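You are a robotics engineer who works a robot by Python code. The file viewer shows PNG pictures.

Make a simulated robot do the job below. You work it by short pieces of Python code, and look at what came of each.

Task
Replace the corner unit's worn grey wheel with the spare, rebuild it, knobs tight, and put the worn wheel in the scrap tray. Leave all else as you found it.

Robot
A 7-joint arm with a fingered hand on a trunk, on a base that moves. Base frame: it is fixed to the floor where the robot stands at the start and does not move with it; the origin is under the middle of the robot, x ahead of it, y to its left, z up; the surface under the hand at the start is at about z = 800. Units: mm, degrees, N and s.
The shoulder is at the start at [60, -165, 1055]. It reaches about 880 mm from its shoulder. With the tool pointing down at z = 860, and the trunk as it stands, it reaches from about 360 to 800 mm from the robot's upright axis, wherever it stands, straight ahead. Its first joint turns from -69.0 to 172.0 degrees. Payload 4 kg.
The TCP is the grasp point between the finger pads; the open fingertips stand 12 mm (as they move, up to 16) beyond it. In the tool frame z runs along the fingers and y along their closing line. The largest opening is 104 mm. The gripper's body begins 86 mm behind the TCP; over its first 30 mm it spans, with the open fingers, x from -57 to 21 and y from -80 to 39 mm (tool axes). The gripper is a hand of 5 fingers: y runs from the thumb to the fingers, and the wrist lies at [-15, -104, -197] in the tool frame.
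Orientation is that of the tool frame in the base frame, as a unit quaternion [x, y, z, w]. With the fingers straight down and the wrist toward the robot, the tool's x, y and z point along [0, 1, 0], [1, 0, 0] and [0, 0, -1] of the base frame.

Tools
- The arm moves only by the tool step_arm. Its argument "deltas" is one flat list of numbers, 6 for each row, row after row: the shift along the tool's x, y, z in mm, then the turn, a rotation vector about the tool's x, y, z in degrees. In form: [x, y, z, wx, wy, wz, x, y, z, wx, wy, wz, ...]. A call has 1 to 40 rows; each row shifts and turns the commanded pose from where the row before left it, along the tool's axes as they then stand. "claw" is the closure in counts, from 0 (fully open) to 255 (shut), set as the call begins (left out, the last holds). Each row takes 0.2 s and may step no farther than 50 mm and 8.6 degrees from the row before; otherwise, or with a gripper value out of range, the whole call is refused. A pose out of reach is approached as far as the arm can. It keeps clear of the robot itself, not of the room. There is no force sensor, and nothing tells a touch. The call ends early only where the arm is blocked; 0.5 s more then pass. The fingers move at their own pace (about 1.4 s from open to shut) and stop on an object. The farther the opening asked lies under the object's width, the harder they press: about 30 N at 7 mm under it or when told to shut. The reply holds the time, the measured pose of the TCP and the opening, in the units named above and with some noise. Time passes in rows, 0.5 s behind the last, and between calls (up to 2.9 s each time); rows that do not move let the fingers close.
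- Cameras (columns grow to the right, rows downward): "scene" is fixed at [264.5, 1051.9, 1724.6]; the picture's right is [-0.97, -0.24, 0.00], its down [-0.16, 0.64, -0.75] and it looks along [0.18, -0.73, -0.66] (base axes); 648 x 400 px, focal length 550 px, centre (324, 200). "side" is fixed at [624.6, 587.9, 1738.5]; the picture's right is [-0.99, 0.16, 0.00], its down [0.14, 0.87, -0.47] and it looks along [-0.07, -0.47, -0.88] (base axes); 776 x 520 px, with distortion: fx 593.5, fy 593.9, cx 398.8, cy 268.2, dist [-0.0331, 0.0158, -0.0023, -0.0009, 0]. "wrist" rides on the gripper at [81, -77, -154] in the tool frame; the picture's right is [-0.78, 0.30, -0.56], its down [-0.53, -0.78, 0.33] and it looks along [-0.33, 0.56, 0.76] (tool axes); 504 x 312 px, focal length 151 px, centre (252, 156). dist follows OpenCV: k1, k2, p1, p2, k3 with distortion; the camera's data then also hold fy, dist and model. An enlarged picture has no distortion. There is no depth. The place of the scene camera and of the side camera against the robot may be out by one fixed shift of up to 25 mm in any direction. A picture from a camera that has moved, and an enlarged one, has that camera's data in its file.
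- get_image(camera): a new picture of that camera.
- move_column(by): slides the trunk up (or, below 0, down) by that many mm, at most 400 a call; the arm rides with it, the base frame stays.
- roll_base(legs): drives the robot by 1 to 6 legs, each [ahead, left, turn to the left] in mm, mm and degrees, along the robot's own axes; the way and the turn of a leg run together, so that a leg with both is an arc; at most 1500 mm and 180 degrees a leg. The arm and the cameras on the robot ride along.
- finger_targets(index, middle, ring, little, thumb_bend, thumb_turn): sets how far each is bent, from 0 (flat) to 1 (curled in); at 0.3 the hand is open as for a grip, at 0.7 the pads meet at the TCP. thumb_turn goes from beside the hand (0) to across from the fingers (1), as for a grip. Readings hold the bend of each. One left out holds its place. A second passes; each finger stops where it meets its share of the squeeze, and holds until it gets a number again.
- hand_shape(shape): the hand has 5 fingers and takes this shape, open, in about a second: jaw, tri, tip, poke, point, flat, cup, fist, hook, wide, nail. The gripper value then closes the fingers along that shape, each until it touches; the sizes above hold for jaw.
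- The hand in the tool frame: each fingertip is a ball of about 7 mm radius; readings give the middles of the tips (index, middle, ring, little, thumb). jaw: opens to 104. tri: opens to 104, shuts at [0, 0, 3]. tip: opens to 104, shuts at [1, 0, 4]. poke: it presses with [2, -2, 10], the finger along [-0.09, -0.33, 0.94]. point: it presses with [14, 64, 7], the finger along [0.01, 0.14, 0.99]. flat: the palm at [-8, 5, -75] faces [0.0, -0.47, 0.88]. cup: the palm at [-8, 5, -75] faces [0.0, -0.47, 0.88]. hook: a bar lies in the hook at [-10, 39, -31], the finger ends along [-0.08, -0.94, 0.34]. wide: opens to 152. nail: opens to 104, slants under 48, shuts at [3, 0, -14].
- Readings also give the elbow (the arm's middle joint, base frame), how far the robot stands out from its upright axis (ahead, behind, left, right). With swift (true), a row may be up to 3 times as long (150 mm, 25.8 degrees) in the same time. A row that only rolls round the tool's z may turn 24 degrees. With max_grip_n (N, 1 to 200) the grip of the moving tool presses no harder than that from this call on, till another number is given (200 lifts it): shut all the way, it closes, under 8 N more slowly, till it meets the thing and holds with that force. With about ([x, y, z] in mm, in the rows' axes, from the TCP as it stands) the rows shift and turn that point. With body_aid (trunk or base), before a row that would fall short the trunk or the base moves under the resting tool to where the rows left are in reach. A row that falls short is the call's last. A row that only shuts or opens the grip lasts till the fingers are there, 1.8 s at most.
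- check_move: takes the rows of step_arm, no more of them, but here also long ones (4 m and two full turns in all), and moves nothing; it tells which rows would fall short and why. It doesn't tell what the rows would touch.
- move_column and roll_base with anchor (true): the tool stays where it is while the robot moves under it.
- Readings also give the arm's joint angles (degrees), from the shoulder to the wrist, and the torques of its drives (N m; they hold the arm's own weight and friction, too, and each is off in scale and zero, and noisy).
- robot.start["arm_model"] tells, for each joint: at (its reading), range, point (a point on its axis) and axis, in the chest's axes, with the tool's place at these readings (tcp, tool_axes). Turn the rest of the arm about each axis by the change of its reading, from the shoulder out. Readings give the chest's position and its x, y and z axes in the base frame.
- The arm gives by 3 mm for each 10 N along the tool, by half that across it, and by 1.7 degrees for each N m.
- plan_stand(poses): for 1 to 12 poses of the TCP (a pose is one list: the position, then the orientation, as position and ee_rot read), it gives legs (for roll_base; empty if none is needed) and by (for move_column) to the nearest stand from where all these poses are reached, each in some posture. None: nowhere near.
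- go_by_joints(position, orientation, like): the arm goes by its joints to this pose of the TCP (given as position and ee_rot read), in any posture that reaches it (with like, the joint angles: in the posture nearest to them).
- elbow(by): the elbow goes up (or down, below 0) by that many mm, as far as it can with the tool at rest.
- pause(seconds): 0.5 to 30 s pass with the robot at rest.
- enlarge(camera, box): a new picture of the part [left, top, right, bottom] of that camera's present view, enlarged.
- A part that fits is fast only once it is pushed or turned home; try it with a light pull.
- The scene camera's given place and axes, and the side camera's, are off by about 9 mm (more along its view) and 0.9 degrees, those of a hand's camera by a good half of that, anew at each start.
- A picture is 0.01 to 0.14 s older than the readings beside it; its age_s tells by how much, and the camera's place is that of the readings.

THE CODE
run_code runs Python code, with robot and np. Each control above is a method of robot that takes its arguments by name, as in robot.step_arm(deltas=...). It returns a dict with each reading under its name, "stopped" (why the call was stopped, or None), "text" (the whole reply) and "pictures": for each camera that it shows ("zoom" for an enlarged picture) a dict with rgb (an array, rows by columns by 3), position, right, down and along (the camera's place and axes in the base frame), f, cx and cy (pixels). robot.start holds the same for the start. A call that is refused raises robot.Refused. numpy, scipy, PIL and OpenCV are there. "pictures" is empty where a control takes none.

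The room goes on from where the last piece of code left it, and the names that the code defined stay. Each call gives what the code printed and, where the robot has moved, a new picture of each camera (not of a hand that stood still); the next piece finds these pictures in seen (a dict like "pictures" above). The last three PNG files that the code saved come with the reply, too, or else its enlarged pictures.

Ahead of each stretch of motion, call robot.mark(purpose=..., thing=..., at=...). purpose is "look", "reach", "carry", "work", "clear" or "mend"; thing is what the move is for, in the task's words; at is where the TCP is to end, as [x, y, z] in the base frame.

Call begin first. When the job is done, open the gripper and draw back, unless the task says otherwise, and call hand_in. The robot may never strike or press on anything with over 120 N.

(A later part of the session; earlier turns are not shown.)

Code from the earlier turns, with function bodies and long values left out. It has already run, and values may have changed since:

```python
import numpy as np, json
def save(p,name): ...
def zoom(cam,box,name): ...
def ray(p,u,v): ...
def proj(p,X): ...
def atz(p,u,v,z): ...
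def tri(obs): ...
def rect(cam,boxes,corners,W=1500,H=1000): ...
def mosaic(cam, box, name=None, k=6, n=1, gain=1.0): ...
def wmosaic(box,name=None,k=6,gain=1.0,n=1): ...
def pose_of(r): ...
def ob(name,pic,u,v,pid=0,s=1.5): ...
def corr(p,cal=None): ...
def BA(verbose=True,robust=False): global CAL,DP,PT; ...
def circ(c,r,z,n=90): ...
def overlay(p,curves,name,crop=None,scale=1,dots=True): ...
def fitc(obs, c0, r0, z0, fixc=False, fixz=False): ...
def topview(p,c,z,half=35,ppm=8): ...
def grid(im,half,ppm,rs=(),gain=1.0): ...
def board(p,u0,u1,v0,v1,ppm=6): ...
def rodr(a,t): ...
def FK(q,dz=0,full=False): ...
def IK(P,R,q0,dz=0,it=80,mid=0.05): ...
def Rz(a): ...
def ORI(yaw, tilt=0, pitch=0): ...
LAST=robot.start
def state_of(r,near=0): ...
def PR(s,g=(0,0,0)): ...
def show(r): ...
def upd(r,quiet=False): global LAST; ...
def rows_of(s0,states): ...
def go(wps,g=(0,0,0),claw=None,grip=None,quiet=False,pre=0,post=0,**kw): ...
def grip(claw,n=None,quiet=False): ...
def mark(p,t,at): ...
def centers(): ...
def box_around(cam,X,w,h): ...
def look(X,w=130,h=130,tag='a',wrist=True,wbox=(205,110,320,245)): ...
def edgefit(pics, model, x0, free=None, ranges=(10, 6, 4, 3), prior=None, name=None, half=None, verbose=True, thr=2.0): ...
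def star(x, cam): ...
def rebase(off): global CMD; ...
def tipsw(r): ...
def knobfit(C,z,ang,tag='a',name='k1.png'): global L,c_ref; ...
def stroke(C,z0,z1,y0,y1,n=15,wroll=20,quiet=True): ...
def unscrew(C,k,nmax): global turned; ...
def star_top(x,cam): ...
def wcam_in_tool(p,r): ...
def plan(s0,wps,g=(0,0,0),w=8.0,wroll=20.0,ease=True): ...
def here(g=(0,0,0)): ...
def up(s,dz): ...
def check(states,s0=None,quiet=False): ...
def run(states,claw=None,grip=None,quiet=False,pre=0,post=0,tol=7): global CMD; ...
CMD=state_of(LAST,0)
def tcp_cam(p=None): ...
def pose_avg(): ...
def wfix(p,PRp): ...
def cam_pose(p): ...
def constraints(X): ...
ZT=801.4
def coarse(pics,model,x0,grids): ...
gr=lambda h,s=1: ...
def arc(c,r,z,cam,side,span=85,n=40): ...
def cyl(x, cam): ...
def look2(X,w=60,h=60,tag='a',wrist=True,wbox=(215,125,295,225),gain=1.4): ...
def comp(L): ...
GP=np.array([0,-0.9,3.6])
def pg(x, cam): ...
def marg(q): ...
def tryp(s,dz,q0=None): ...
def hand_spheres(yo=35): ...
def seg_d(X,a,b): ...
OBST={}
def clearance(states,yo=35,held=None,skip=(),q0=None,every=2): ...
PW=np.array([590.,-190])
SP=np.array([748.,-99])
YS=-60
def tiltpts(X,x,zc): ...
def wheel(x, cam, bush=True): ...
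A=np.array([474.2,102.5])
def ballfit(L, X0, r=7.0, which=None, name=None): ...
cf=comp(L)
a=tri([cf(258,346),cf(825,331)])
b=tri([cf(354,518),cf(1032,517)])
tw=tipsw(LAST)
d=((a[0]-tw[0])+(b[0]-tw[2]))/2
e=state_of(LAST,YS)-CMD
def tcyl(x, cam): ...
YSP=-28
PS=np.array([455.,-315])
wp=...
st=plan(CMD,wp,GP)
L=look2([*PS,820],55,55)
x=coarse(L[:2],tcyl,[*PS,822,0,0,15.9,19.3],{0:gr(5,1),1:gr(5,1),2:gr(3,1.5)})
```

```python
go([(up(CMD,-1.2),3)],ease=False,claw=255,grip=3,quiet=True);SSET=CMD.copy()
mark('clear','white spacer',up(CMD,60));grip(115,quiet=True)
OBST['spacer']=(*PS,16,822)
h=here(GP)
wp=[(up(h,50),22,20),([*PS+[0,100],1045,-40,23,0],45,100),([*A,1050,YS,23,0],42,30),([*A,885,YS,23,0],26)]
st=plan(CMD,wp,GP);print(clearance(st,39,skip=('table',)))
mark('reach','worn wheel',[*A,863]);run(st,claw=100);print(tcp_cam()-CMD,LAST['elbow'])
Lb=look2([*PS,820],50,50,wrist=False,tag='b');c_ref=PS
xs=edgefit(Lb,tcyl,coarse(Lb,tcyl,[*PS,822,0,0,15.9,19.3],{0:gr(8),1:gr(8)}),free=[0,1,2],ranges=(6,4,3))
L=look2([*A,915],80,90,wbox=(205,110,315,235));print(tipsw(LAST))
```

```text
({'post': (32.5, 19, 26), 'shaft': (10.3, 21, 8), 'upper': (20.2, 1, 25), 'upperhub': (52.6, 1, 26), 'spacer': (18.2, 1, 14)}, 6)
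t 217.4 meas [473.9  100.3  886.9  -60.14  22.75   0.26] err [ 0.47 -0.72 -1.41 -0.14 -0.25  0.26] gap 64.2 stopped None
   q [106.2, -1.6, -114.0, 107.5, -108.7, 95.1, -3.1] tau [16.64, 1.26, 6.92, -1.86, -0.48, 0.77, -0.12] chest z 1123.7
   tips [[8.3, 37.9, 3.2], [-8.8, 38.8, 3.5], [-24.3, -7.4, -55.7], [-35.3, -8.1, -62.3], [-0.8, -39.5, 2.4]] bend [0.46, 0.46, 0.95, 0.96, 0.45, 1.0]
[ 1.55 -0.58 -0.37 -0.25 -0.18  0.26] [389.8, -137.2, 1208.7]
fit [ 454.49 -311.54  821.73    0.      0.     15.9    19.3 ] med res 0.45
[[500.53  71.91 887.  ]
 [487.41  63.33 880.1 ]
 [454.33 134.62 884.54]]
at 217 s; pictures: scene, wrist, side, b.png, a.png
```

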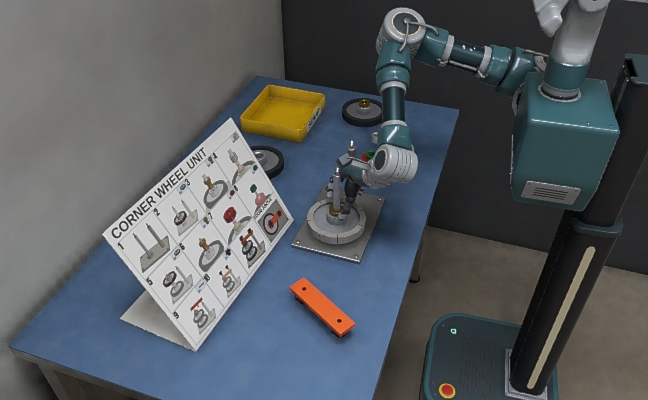

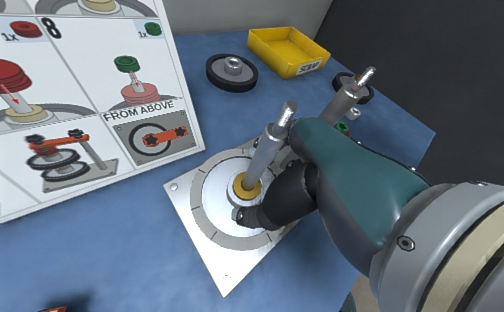

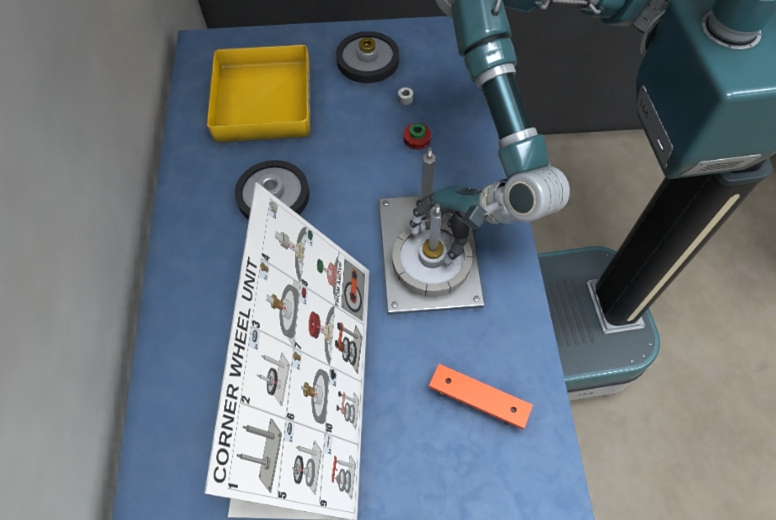

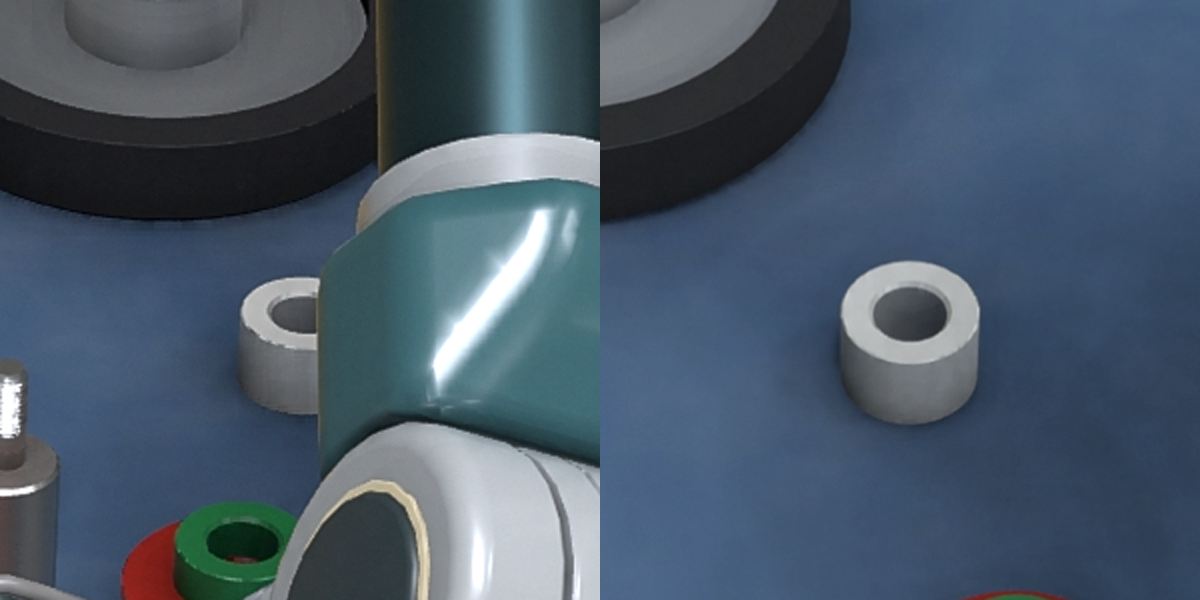

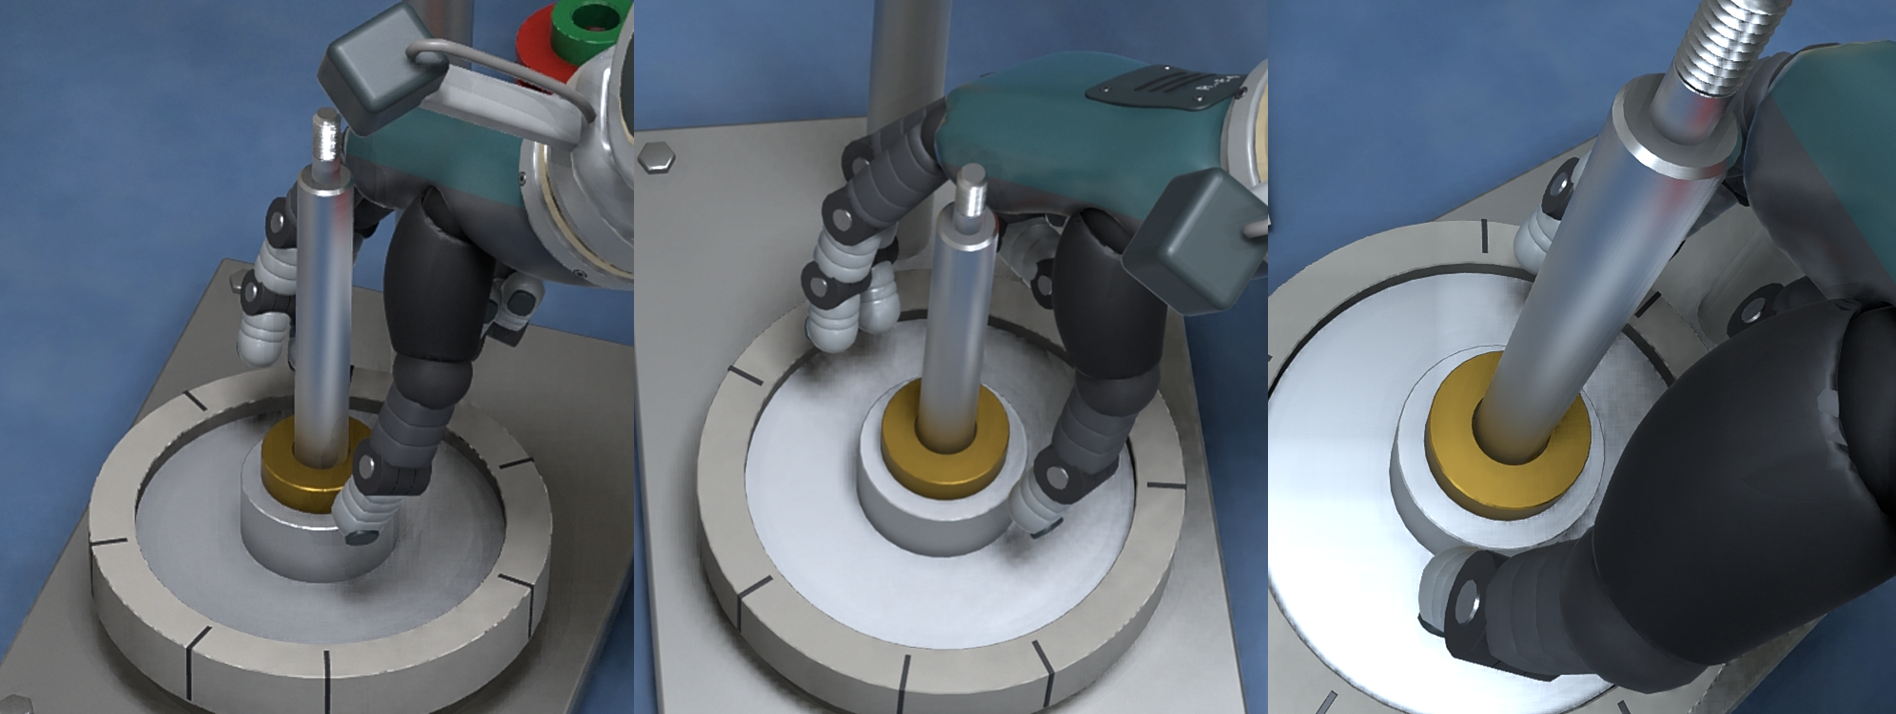

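```python
cf=comp(L);a=tri([cf(260,345),cf(832,330)]);b=tri([cf(357,516),cf(1035,510)]);tw=tipsw(LAST)
d=((a[0]-tw[0])+(b[0]-tw[2]))/2;e=state_of(LAST,YS)-CMD;print(e[:3]+d)
rebase([0.7,-0.5,-0.7,-0.2,-0.2,0.2])
go([([*A,860.3,YS,23,0],8)],GP,quiet=True);print(tcp_cam()-CMD,state_of(LAST,YS)-CMD)
grip(255,25);print(tipsw(LAST))
mark('carry','worn wheel',[*PW,835])
go([([*A,868,YS,23,0],4,3),([*A,1052,YS,23,0],14)],GP);print(tcp_cam()-CMD)
L=look2([*A,1040],90,80,wbox=(185,120,315,255));c_ref=A
x=coarse(L[:2],wheel,[*A,1061,0,0],{0:gr(4,2),1:gr(4,2),2:gr(4,2),3:gr(4,2),4:gr(4,2)})
xw=edgefit(L[:2],wheel,x,ranges=(8,6,4,3),name='k1.png')
```

```text
[ 1.42 -0.37  0.25]
[-2.08  0.69  1.52 -0.17  0.23  0.18] [-1.43  0.08  1.79 -0.07  0.32  0.1 ]
t 220.9 meas [471.6  100.9  865.2  -60.08  23.21   0.13] err [-1.83 -0.12  1.59 -0.08  0.21  0.13] gap 37.7 stopped None
   q [101.3, -1.7, -114.1, 107.0, -113.2, 97.1, -1.9] tau [16.3, 0.19, 7.48, -1.08, -0.28, 0.48, -0.14] chest z 1122.3
   tips [[9.2, 27.1, 3.8], [-8.9, 26.2, 3.7], [-23.8, -6.7, -61.1], [-36.2, -6.9, -67.1], [-0.7, -27.7, 2.5]] bend [0.55, 0.56, 0.99, 1.0, 0.55, 1.0]
[[493.76  82.4  865.28]
 [478.86  74.86 858.24]
 [458.06 125.07 862.69]]
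t 224.7 meas [ 469.5   100.8  1053.6   -59.88   22.93   -0.44] err [-3.93 -0.22 -1.71  0.12 -0.07 -0.44] gap 34.7 stopped None
   q [123.7, 2.9, -101.1, 105.7, -92.3, 101.4, -15.9] tau [19.21, 4.35, 8.95, -4.7, -1.31, 1.19, -0.01] chest z 1124.3
   tips [[8.6, 26.8, 3.8], [-9.0, 25.3, 2.8], [-25.1, -4.7, -65.6], [-37.6, -6.1, -71.1], [-0.7, -27.7, 2.5]] bend [0.55, 0.57, 1.0, 1.0, 0.55, 1.0]
[-2.44  1.28 -1.22  0.16 -0.04 -0.3 ]
fit [ 473.77  103.71 1058.28   -0.7     0.66] med res 0.48
at 225 s; pictures: scene, wrist, side, a.png, k1.png
```

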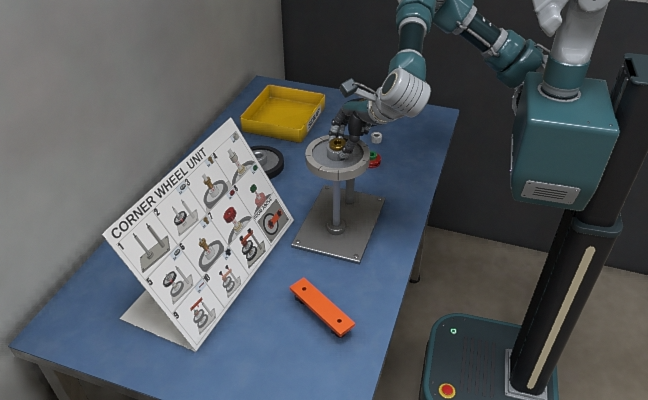

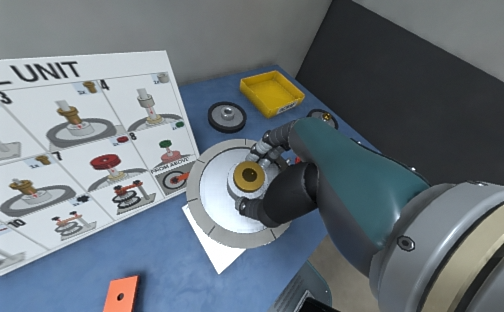

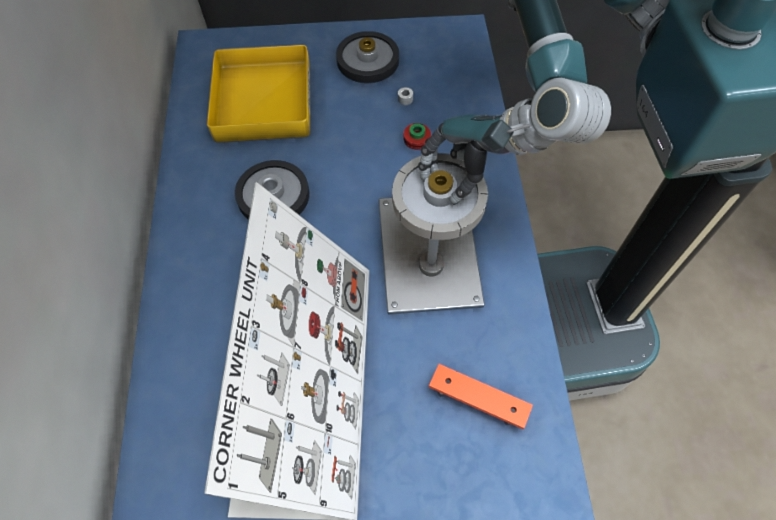

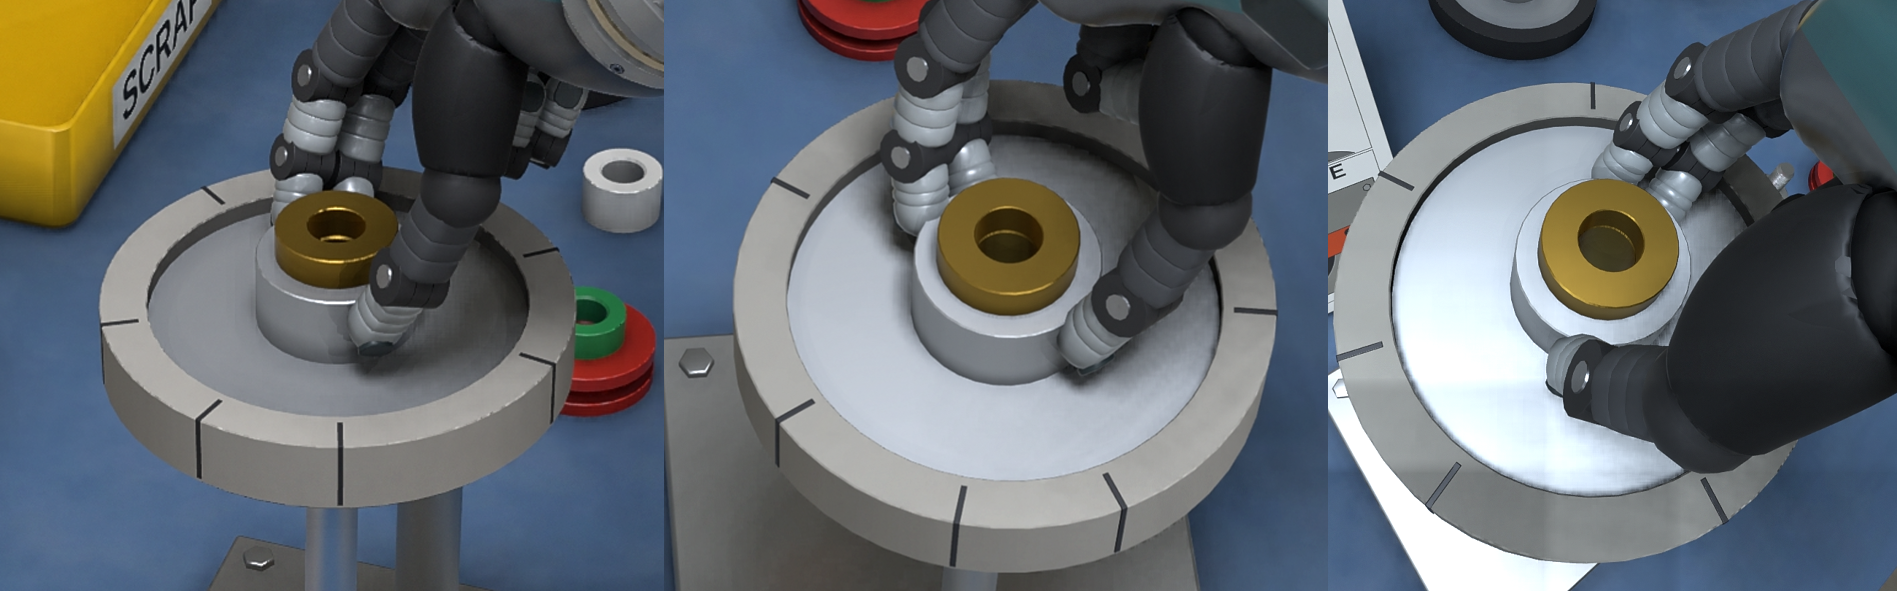

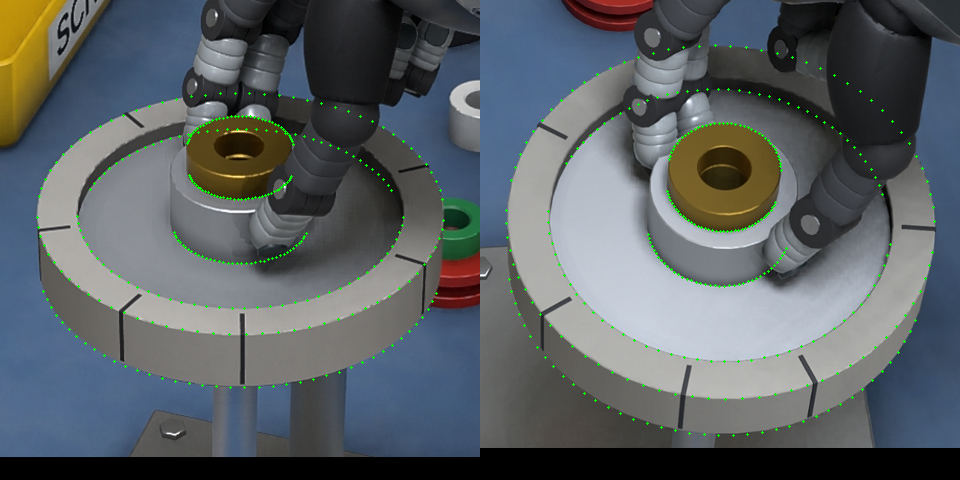

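```python
YW=-40;PW=np.array([585.,-185])
wp=[([485,75,1074,YS+1,23,0],25,25),([*PW+[-10,25],1070,YW,23,0],40,80),([*PW,950,YW,23,0],38,50),([*PW,854,YW,23,0],30,8),([*PW,834.5,YW,23,0],5)]
st=plan(CMD,wp,GP);print(clearance(st,28,skip=('table',)));run(st);print(tcp_cam()-CMD,LAST['elbow'])
L=look2([*PW,835],80,70,wbox=(185,120,315,255));c_ref=PW
x=coarse(L[:2],wheel,[*PW,842,0,0],{0:gr(6,1.5),1:gr(6,1.5),2:gr(4,2)})
xw=edgefit(L[:2],wheel,x,ranges=(8,6,4,3),name='k1.png')
LA=look2([*A,900],60,110,wrist=False,tag='b');c_ref=A
xc=edgefit(LA,cyl,[*A,829.4,22,16],ranges=(8,6,4,3))
```

```text
({'shaft': (48.5, 0, 14)}, 20)
t 229.8 meas [ 583.7  -185.3   840.5   -39.82   22.87   -0.4 ] err [-1.09  1.36  2.69  0.18 -0.13 -0.4 ] gap 33.9 stopped None
   q [99.0, 52.8, -120.9, 113.1, -142.6, 61.3, -50.1] tau [19.68, -1.61, 11.06, -0.09, -1.35, 0.22, 0.09] chest z 1124.9
   tips [[10.5, 26.0, 4.5], [-9.1, 25.2, 3.8], [-25.1, -4.7, -65.6], [-37.6, -6.1, -71.1], [-0.7, -27.7, 2.5]] bend [0.55, 0.57, 1.0, 1.0, 0.55, 1.0]
[-0.21  3.1   2.44  0.11 -0.14 -0.41] [277.7, -426.3, 1148.6]
fit [ 585.72 -179.28  844.95   -1.21    0.21] med res 0.47
fit [474.16 102.68 828.53  21.4   15.16] med res 0.33
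at 230 s; pictures: scene, wrist, side, a.png, k1.png, b.png
```

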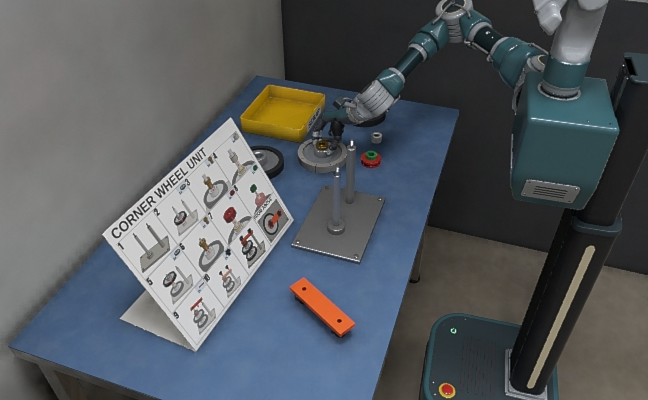

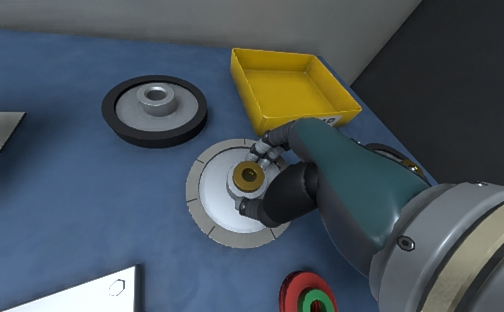

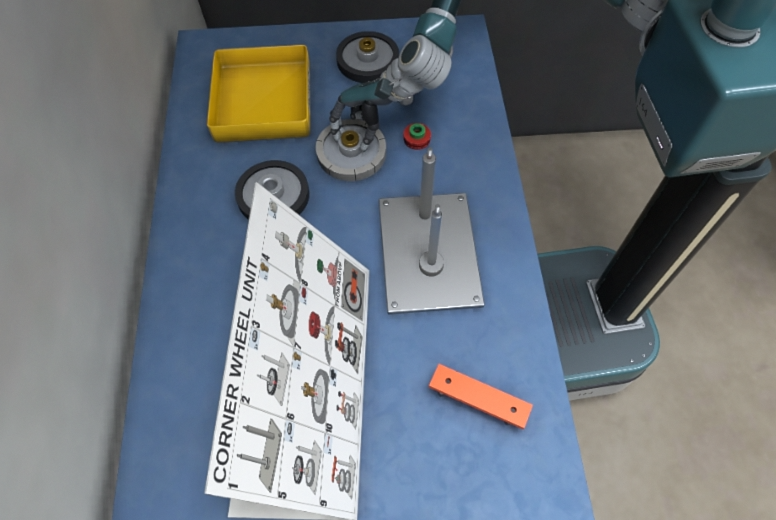

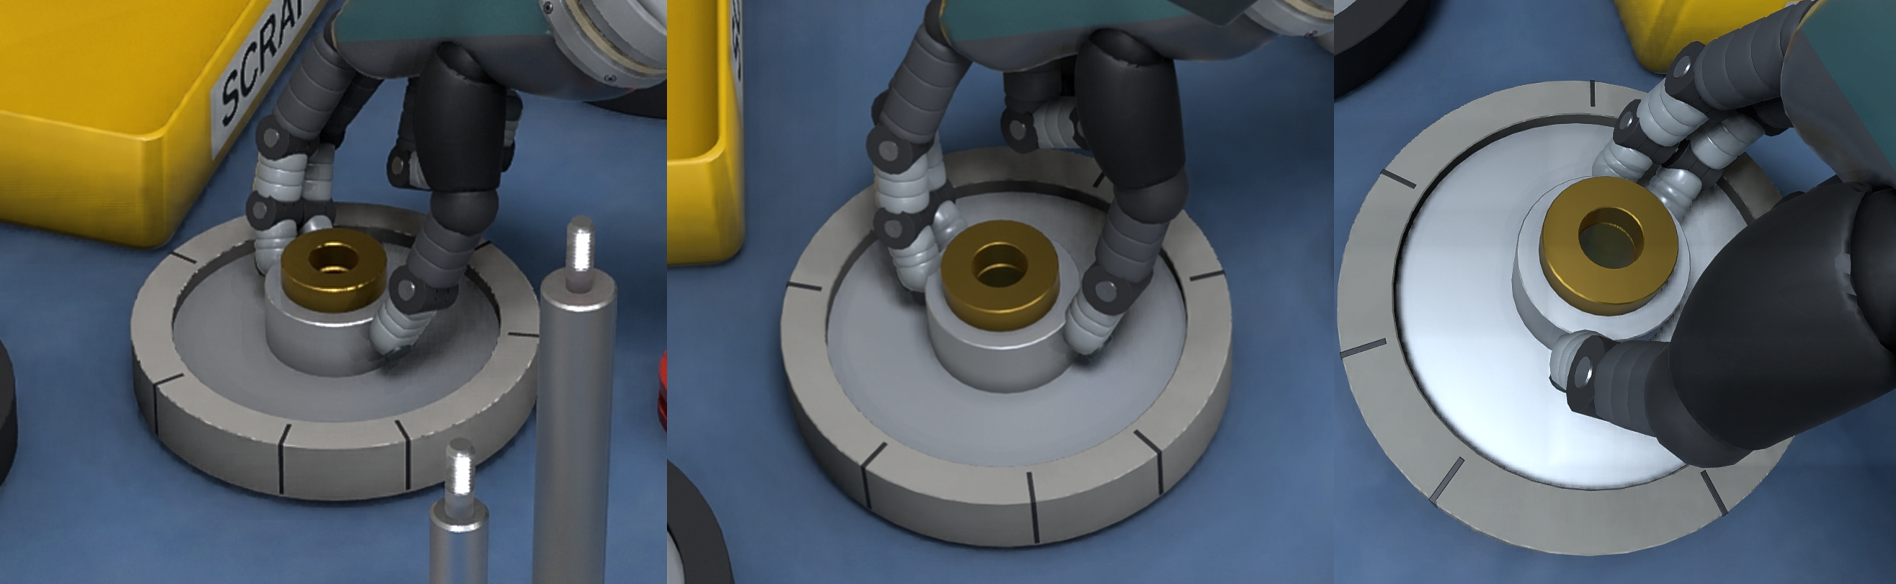

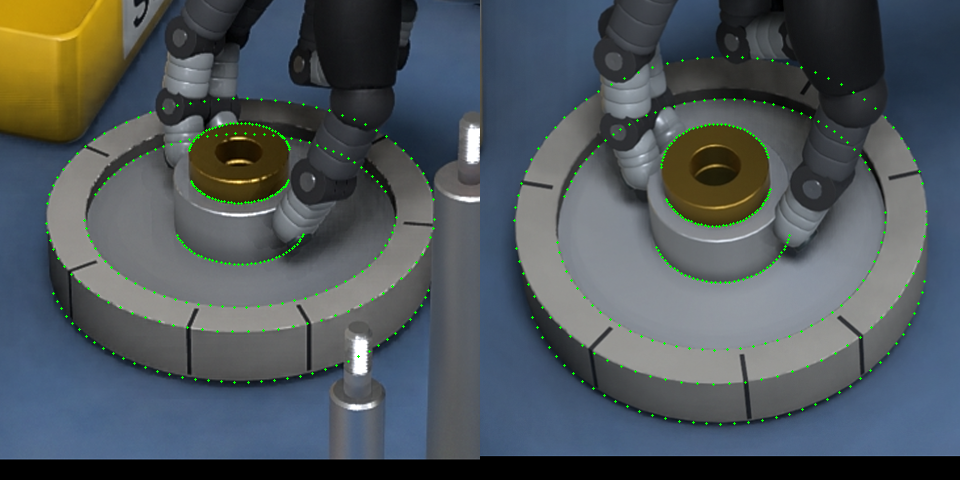

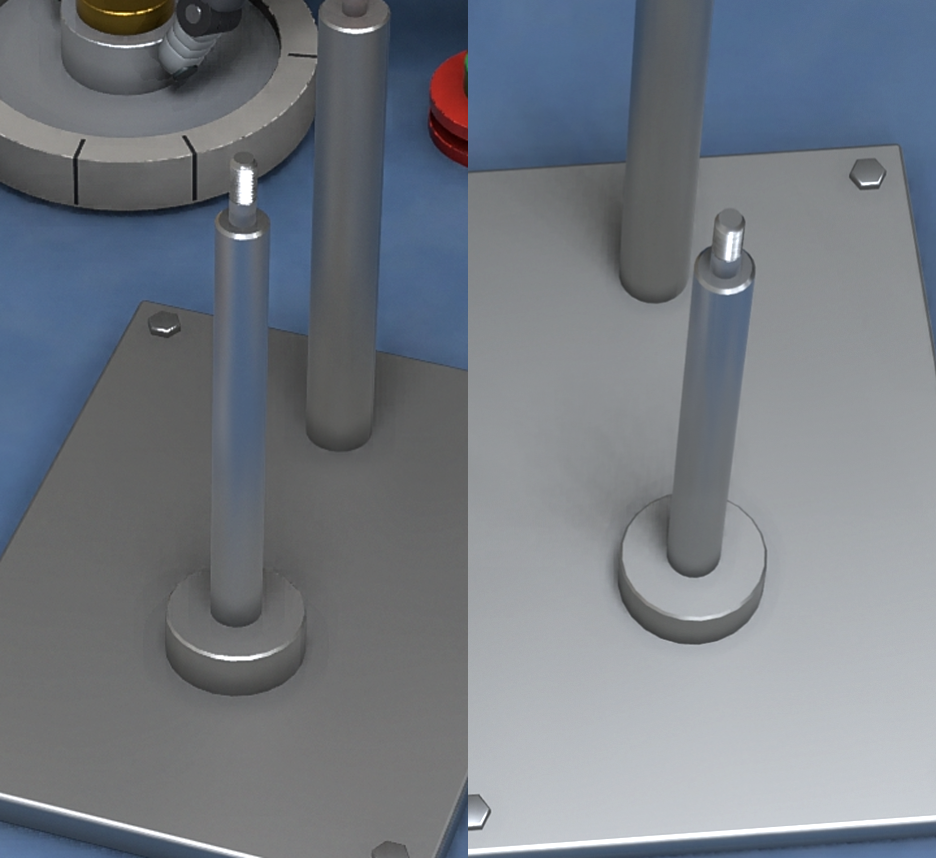

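```python
go([(up(CMD,-3.2),3)],ease=False,claw=255,grip=10,quiet=True);WSET=CMD.copy()
mark('reach','brass bush in the worn wheel',[585.7,-179.3,854]);grip(110,quiet=True)
rebase([-0.6,2.5,2.3]);PW=np.array([585.7,-179.3]);YW=-32
go([([*PW,850.5,YW,0,0],8)],GP);print(tcp_cam()-CMD)
L=look2([*PW,850],70,60);c_ref=PW
xw=edgefit(L[:2],wheel,coarse(L[:2],wheel,[*PW,842,0,0],{0:gr(4,1),1:gr(4,1)}),ranges=(6,4,3));print(tipsw(LAST))
```

```text
t 234.1 meas [ 586.5  -182.9   853.4   -31.75   -0.17   -0.3 ] err [ 0.04 -3.12 -0.7   0.25 -0.17 -0.3 ] gap 59.9 stopped None
   q [106.4, 40.9, -124.4, 105.4, -123.6, 70.6, -73.2] tau [17.87, -2.14, 7.67, -1.96, -0.51, 0.4, -0.08] chest z 1124.1
   tips [[9.7, 35.6, 4.7], [-9.1, 35.7, 3.5], [-25.7, -6.8, -54.7], [-35.5, -8.7, -62.0], [-0.7, -38.0, 3.7]] bend [0.47, 0.47, 0.95, 0.96, 0.47, 1.0]
[-1.65 -1.18 -0.15  0.29 -0.19 -0.28]
fit [ 585.01 -181.19  841.61    0.01    0.19] med res 0.47
[[ 621.89 -193.41  848.86]
 [ 612.08 -209.44  850.11]
 [ 553.83 -163.52  849.5 ]]
at 234 s; pictures: scene, wrist, side, a.png
```

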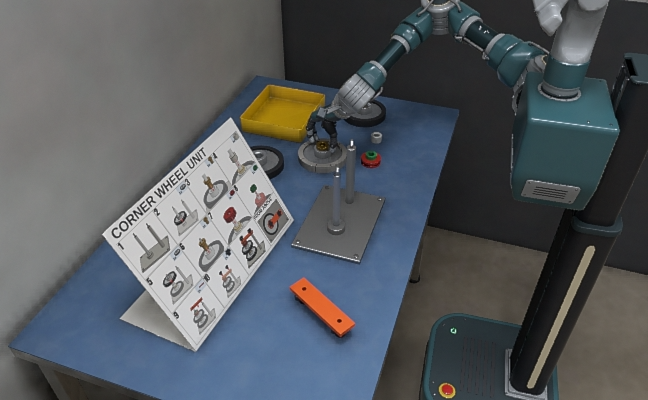

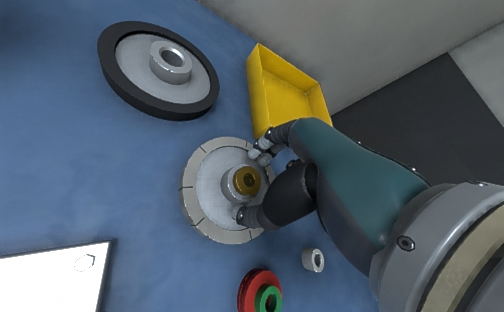

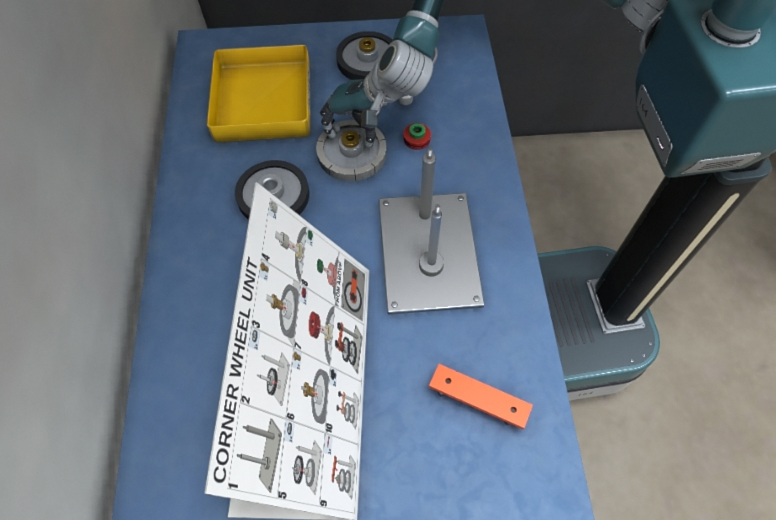

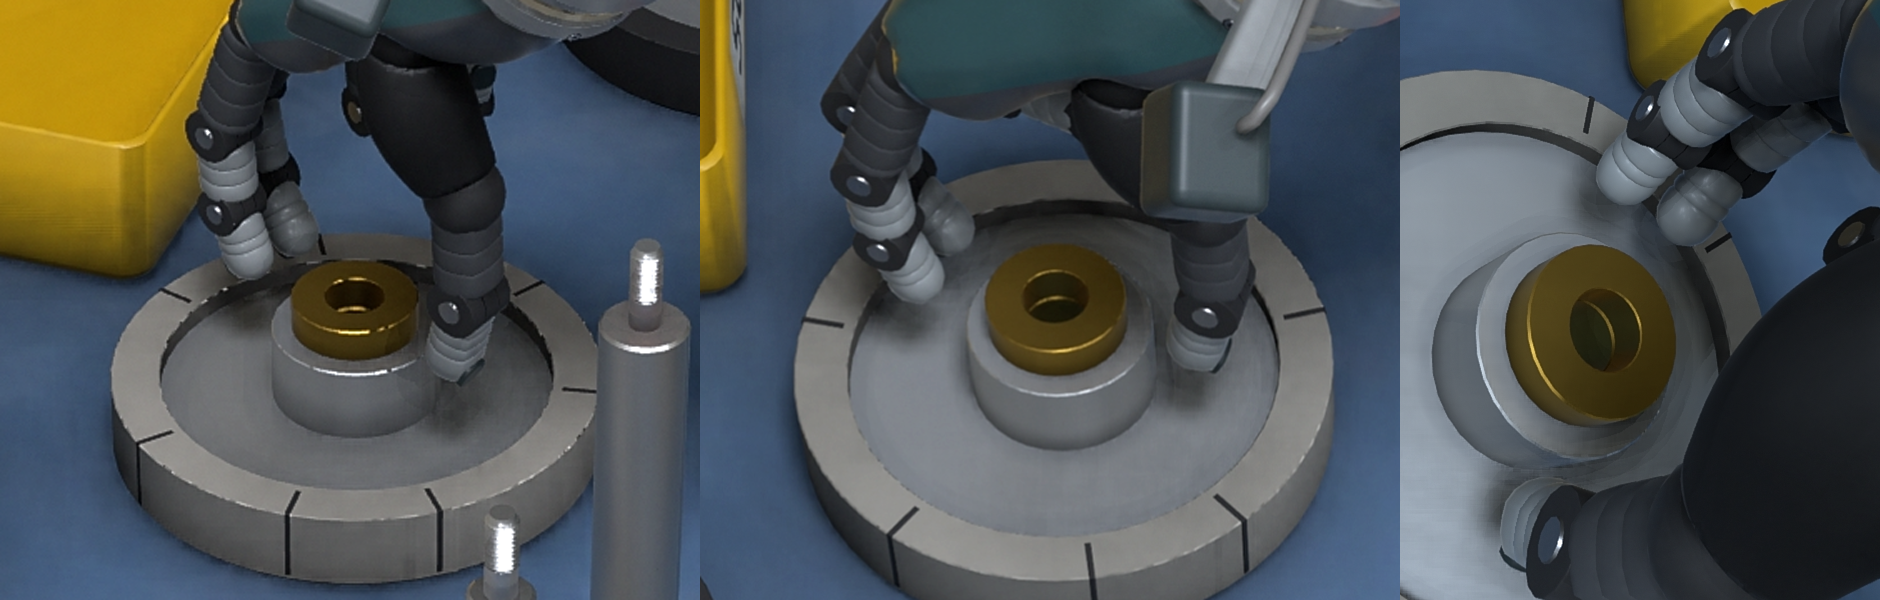

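```python
def intool(model,x0,name='k1.png',wbox=(175,125,300,250),free=(0,1,2),g=(4,4,4)):
    s=pose_avg();p=wfix(wmosaic(list(wbox),None,gain=1.2),PR(s))
    x=coarse([p],model,x0,{0:gr(g[0]),1:gr(g[1]),2:gr(g[2],2)})
    x=edgefit([p],model,x,free=list(free),ranges=(8,6,4,3),name=name,verbose=False)
    return x,s
xi,s=intool(wheel,xw*[1,1,1,0,0]);print('wheel by wrist',xi,'grasp centre',s[:3]+ORI(*s[3:])@GP)
cf=comp(L);tw=tipsw(LAST)
for i,(a,b) in enumerate([((250,257),(917,279)),((296,234),(951,227)),((451,358),(1195,344))]): t_=tri([cf(*a),cf(*b)]);print(t_,t_[0]-tw[i])
```

```text
wheel by wrist [ 586.9  -181.84  840.23    0.      0.  ] grasp centre [ 584.9  -181.47  850.07]
(array([ 619.13, -192.84,  850.94]), [0.0, 0.0]) [-2.76  0.57  2.08]
(array([ 609.27, -207.94,  851.07]), [0.6, 0.6]) [-2.82  1.5   0.96]
(array([ 552.14, -161.95,  849.8 ]), [0.3, 0.3]) [-1.68  1.57  0.3 ]
at 234 s; pictures: k1.png
```

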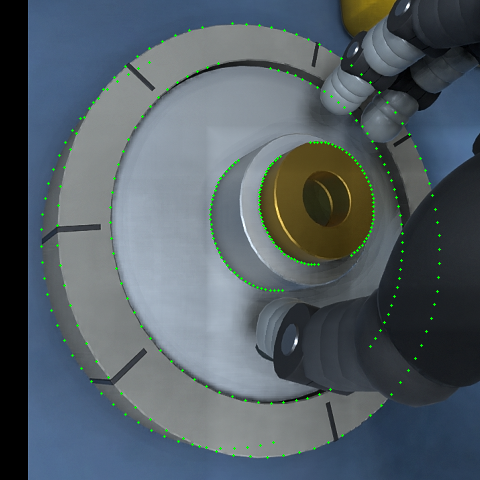

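```python
go([(CMD+[1.9,-0.2,-1.1,0,0,0],3)],ease=False,quiet=True)
grip(255,12);print(tipsw(LAST))
h=here(GP);BSET=h.copy()
mark('carry','brass bush',[*SP,854])
go([(up(h,6),4,3),(up(h,48),9)],GP);print(tcp_cam()-CMD)
L=look2([*PW,880],60,70)
Lb=look2([*SP,835],70,60,wrist=False,tag='b')
```

```text
t 236.8 meas [ 587.9  -181.9   852.5   -31.75   -0.07   -0.36] err [-0.46 -1.92 -0.5   0.25 -0.07 -0.36] gap 27.7 stopped None
   q [106.2, 40.8, -124.4, 104.9, -123.6, 70.3, -73.4] tau [18.71, -1.94, 8.07, -1.74, -0.69, 0.27, -0.04] chest z 1124.1
   tips [[8.9, 19.0, 3.9], [-9.8, 19.2, 3.9], [-24.0, -6.9, -61.3], [-36.1, -7.3, -67.5], [0.8, -23.6, 3.2]] bend [0.6, 0.61, 0.99, 1.0, 0.57, 1.0]
[[ 608.76 -184.34  848.71]
 [ 599.09 -200.35  848.73]
 [ 568.27 -168.82  849.15]]
t 239.0 meas [ 588.5  -182.7   900.6   -31.75   -0.07   -0.36] err [ 0.14 -2.72 -0.4   0.25 -0.07 -0.36] gap 26.5 stopped None
   q [110.9, 42.1, -122.1, 105.9, -118.7, 73.3, -77.8] tau [18.47, -1.98, 8.61, -1.91, -0.66, 0.27, -0.05] chest z 1124.1
   tips [[8.9, 19.0, 3.9], [-9.8, 19.2, 3.9], [-25.0, -5.1, -64.9], [-36.7, -5.1, -71.4], [1.2, -24.5, 3.7]] bend [0.61, 0.61, 1.0, 1.0, 0.57, 1.0]
[-0.74 -2.92 -0.73  0.39 -0.15 -0.26]
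at 239 s; pictures: scene, wrist, side, a.png, b.png
```

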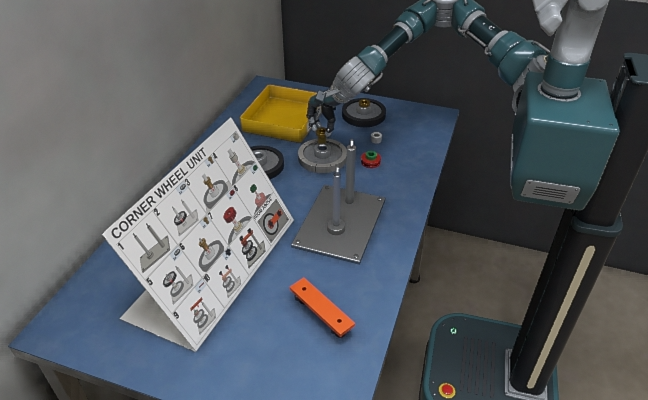

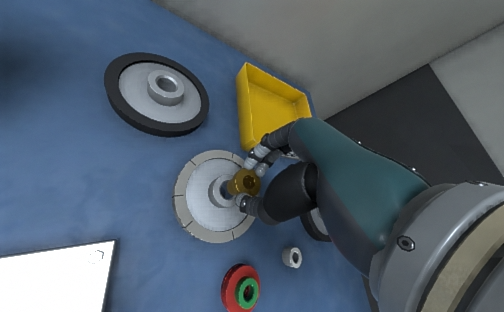

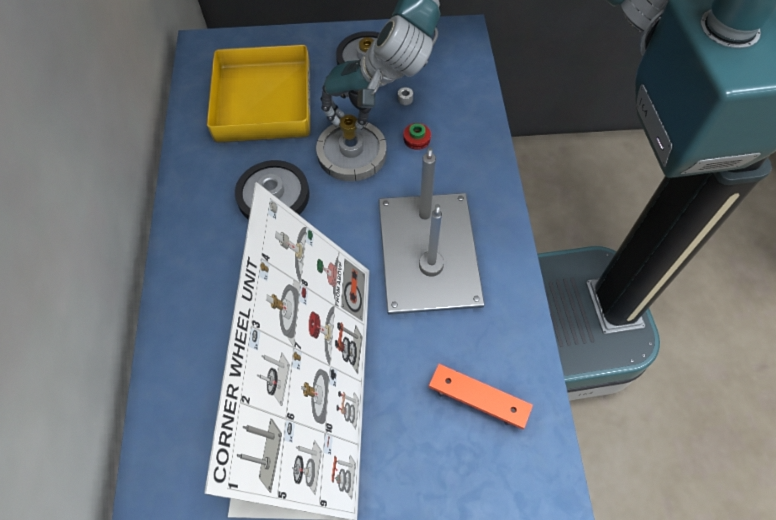

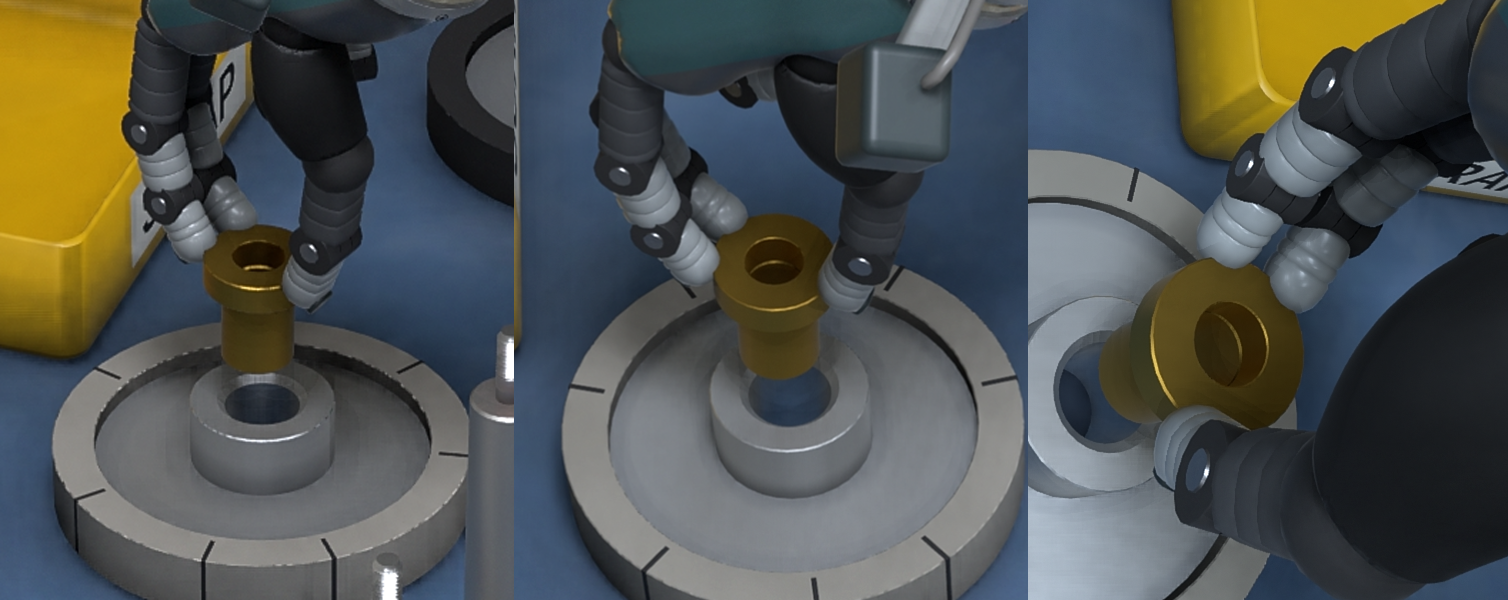

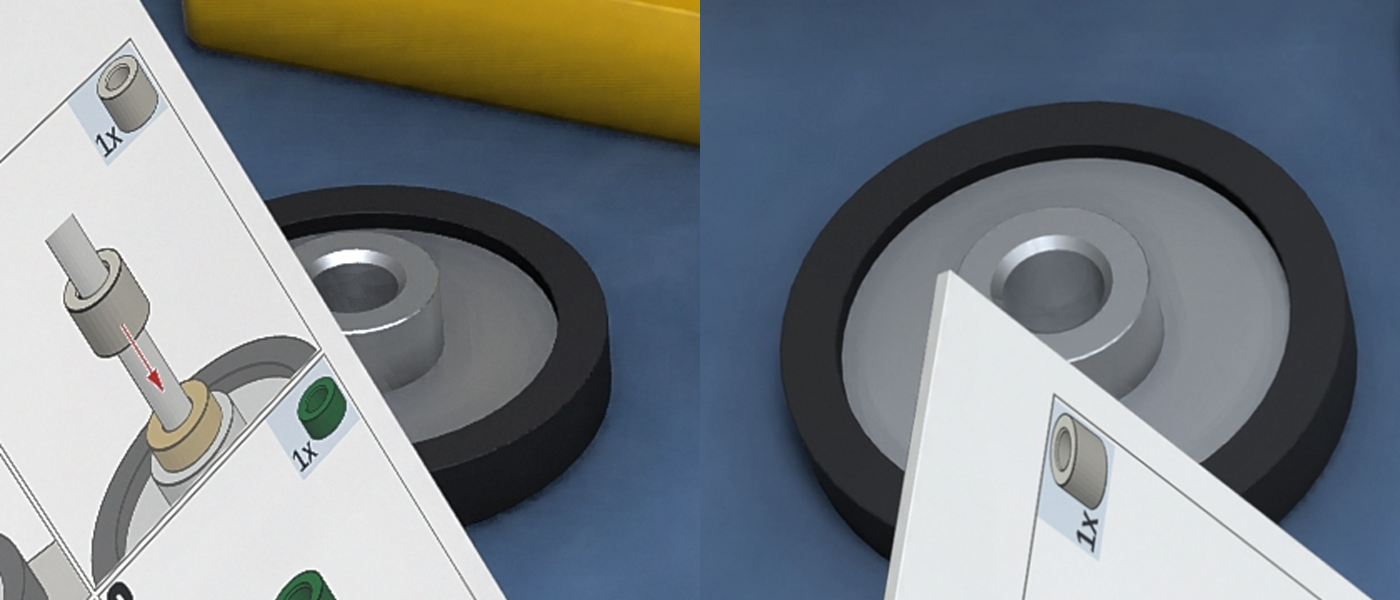

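```python
def bush(x,cam): # cx,cy,ztop,tx,ty,len
    z=x[2]
    return [tiltpts(c,x,z) for c in [arc(x,17.8,z-.2,cam,'far'),arc(x,17.8,z-.4,cam,'near'),arc(x,17.8,z-9.6,cam,'near',70),arc(x,8.5,z,cam,'far'),arc(x,8.5,z,cam,'near'),arc(x,11.8,z-x[5],cam,'near',75)]]
c_ref=PW
x=coarse(L[:2],bush,[*PW,899.5,0,0,38],{0:gr(4),1:gr(4),2:gr(3,1.5)})
xb=edgefit(L[:2],bush,x,ranges=(8,6,4,3),name='k1.png');print(here(GP))
c_ref=SP
def wheel0(x,cam):
    z=x[2];return wheel(x,cam,False)+[tiltpts(c,x,z) for c in [arc(x,15,z,cam,'far'),arc(x,15,z,cam,'near'),arc(x,12.4,z-2.6,cam,'far',70)]]
xsp=edgefit(Lb,wheel0,coarse(Lb,wheel0,[*SP,841.6,0,0],{0:gr(5),1:gr(5)}),free=[0,1,2],ranges=(6,4,3),name='k2.png')
```

```text
fit [ 585.47 -180.37  897.48   -1.2    -1.34   37.34] med res 0.4
[ 587.6 -179.5  897.4  -32.     0.     0. ]
fit [ 747.29 -100.73  841.37    0.      0.  ] med res 0.48
at 239 s; pictures: k1.png, k2.png
```

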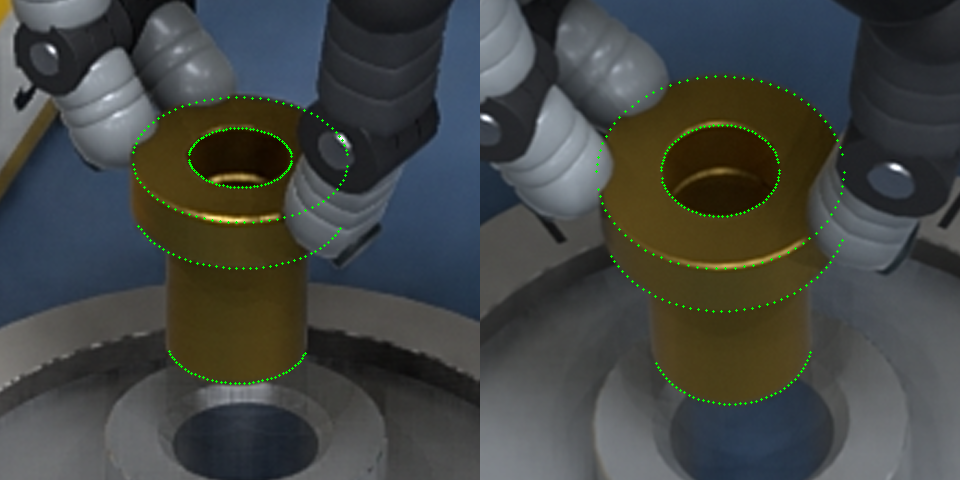

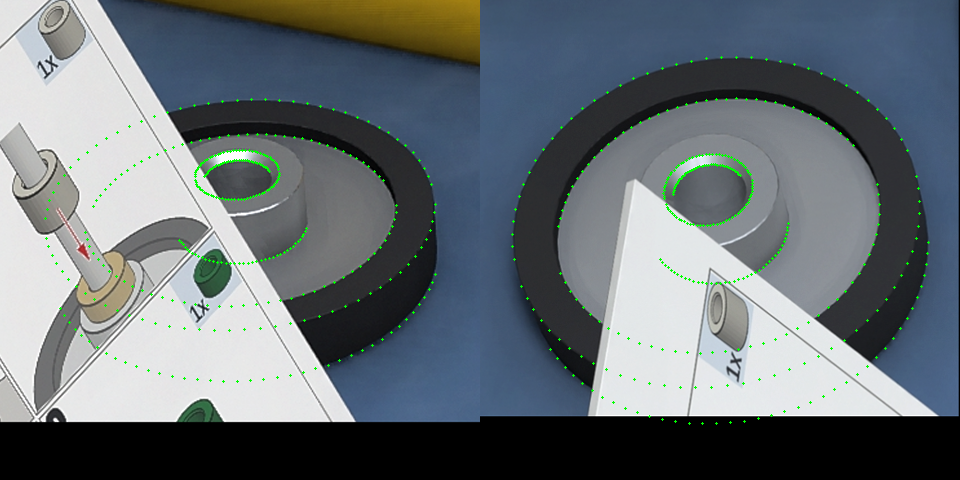

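```python
SP=xsp[:2].copy();h=here(GP);t=h+[161,80.5,0,0,0,0]
OBST['worn']=(*PW,70,826)
st=plan(CMD,[(up(t,2),32,12),(up(t,-11),10)],GP);print(clearance(st,22,skip=('table',)));run(st);print(tcp_cam()-CMD,LAST['elbow'])
L=look2([*SP,865],55,60,wbox=(205,130,290,225));c_ref=SP
x=coarse(L[:2],bush,[*SP,886.5,-1.2,-1.3,37.4],{0:gr(5),1:gr(5),2:gr(3,1.5)})
xb=edgefit(L[:2],bush,x,free=[0,1,2,3,4],ranges=(8,6,4,3),name='k1.png')
def bottom(x,ln): return tiltpts(np.array([[x[0],x[1],x[2]-ln]]),x,x[2])[0]
print(bottom(xb,37.4),SP)
```

```text
({'board': (20.7, 8, 0)}, 33)
t 241.2 meas [ 749.3  -101.6   889.3   -31.75   -0.17   -0.3 ] err [-0.06 -2.12 -0.7   0.25 -0.17 -0.3 ] gap 0.0 stopped None
   q [98.3, 14.7, -115.8, 57.2, -108.6, 65.9, -96.8] tau [23.83, -0.24, 6.68, -2.5, -0.66, -0.03, -0.04] chest z 1126.0
   tips [[8.7, 3.4, 4.8], [-7.7, 2.3, 3.2], [-25.6, -6.6, -59.1], [-36.4, -8.5, -64.4], [-0.3, -4.0, 3.5]] bend [0.7, 0.71, 0.97, 0.98, 0.7, 1.0]
[-1.08 -1.59  0.25  0.28 -0.2  -0.27] [391.8, -231.0, 1166.1]
fit [ 748.43 -103.4   891.26    1.29   -0.85   37.4 ] med res 0.79
[ 748.98 -102.56  853.87] [ 747.29 -100.73]
at 242 s; pictures: scene, wrist, side, a.png, k1.png
```

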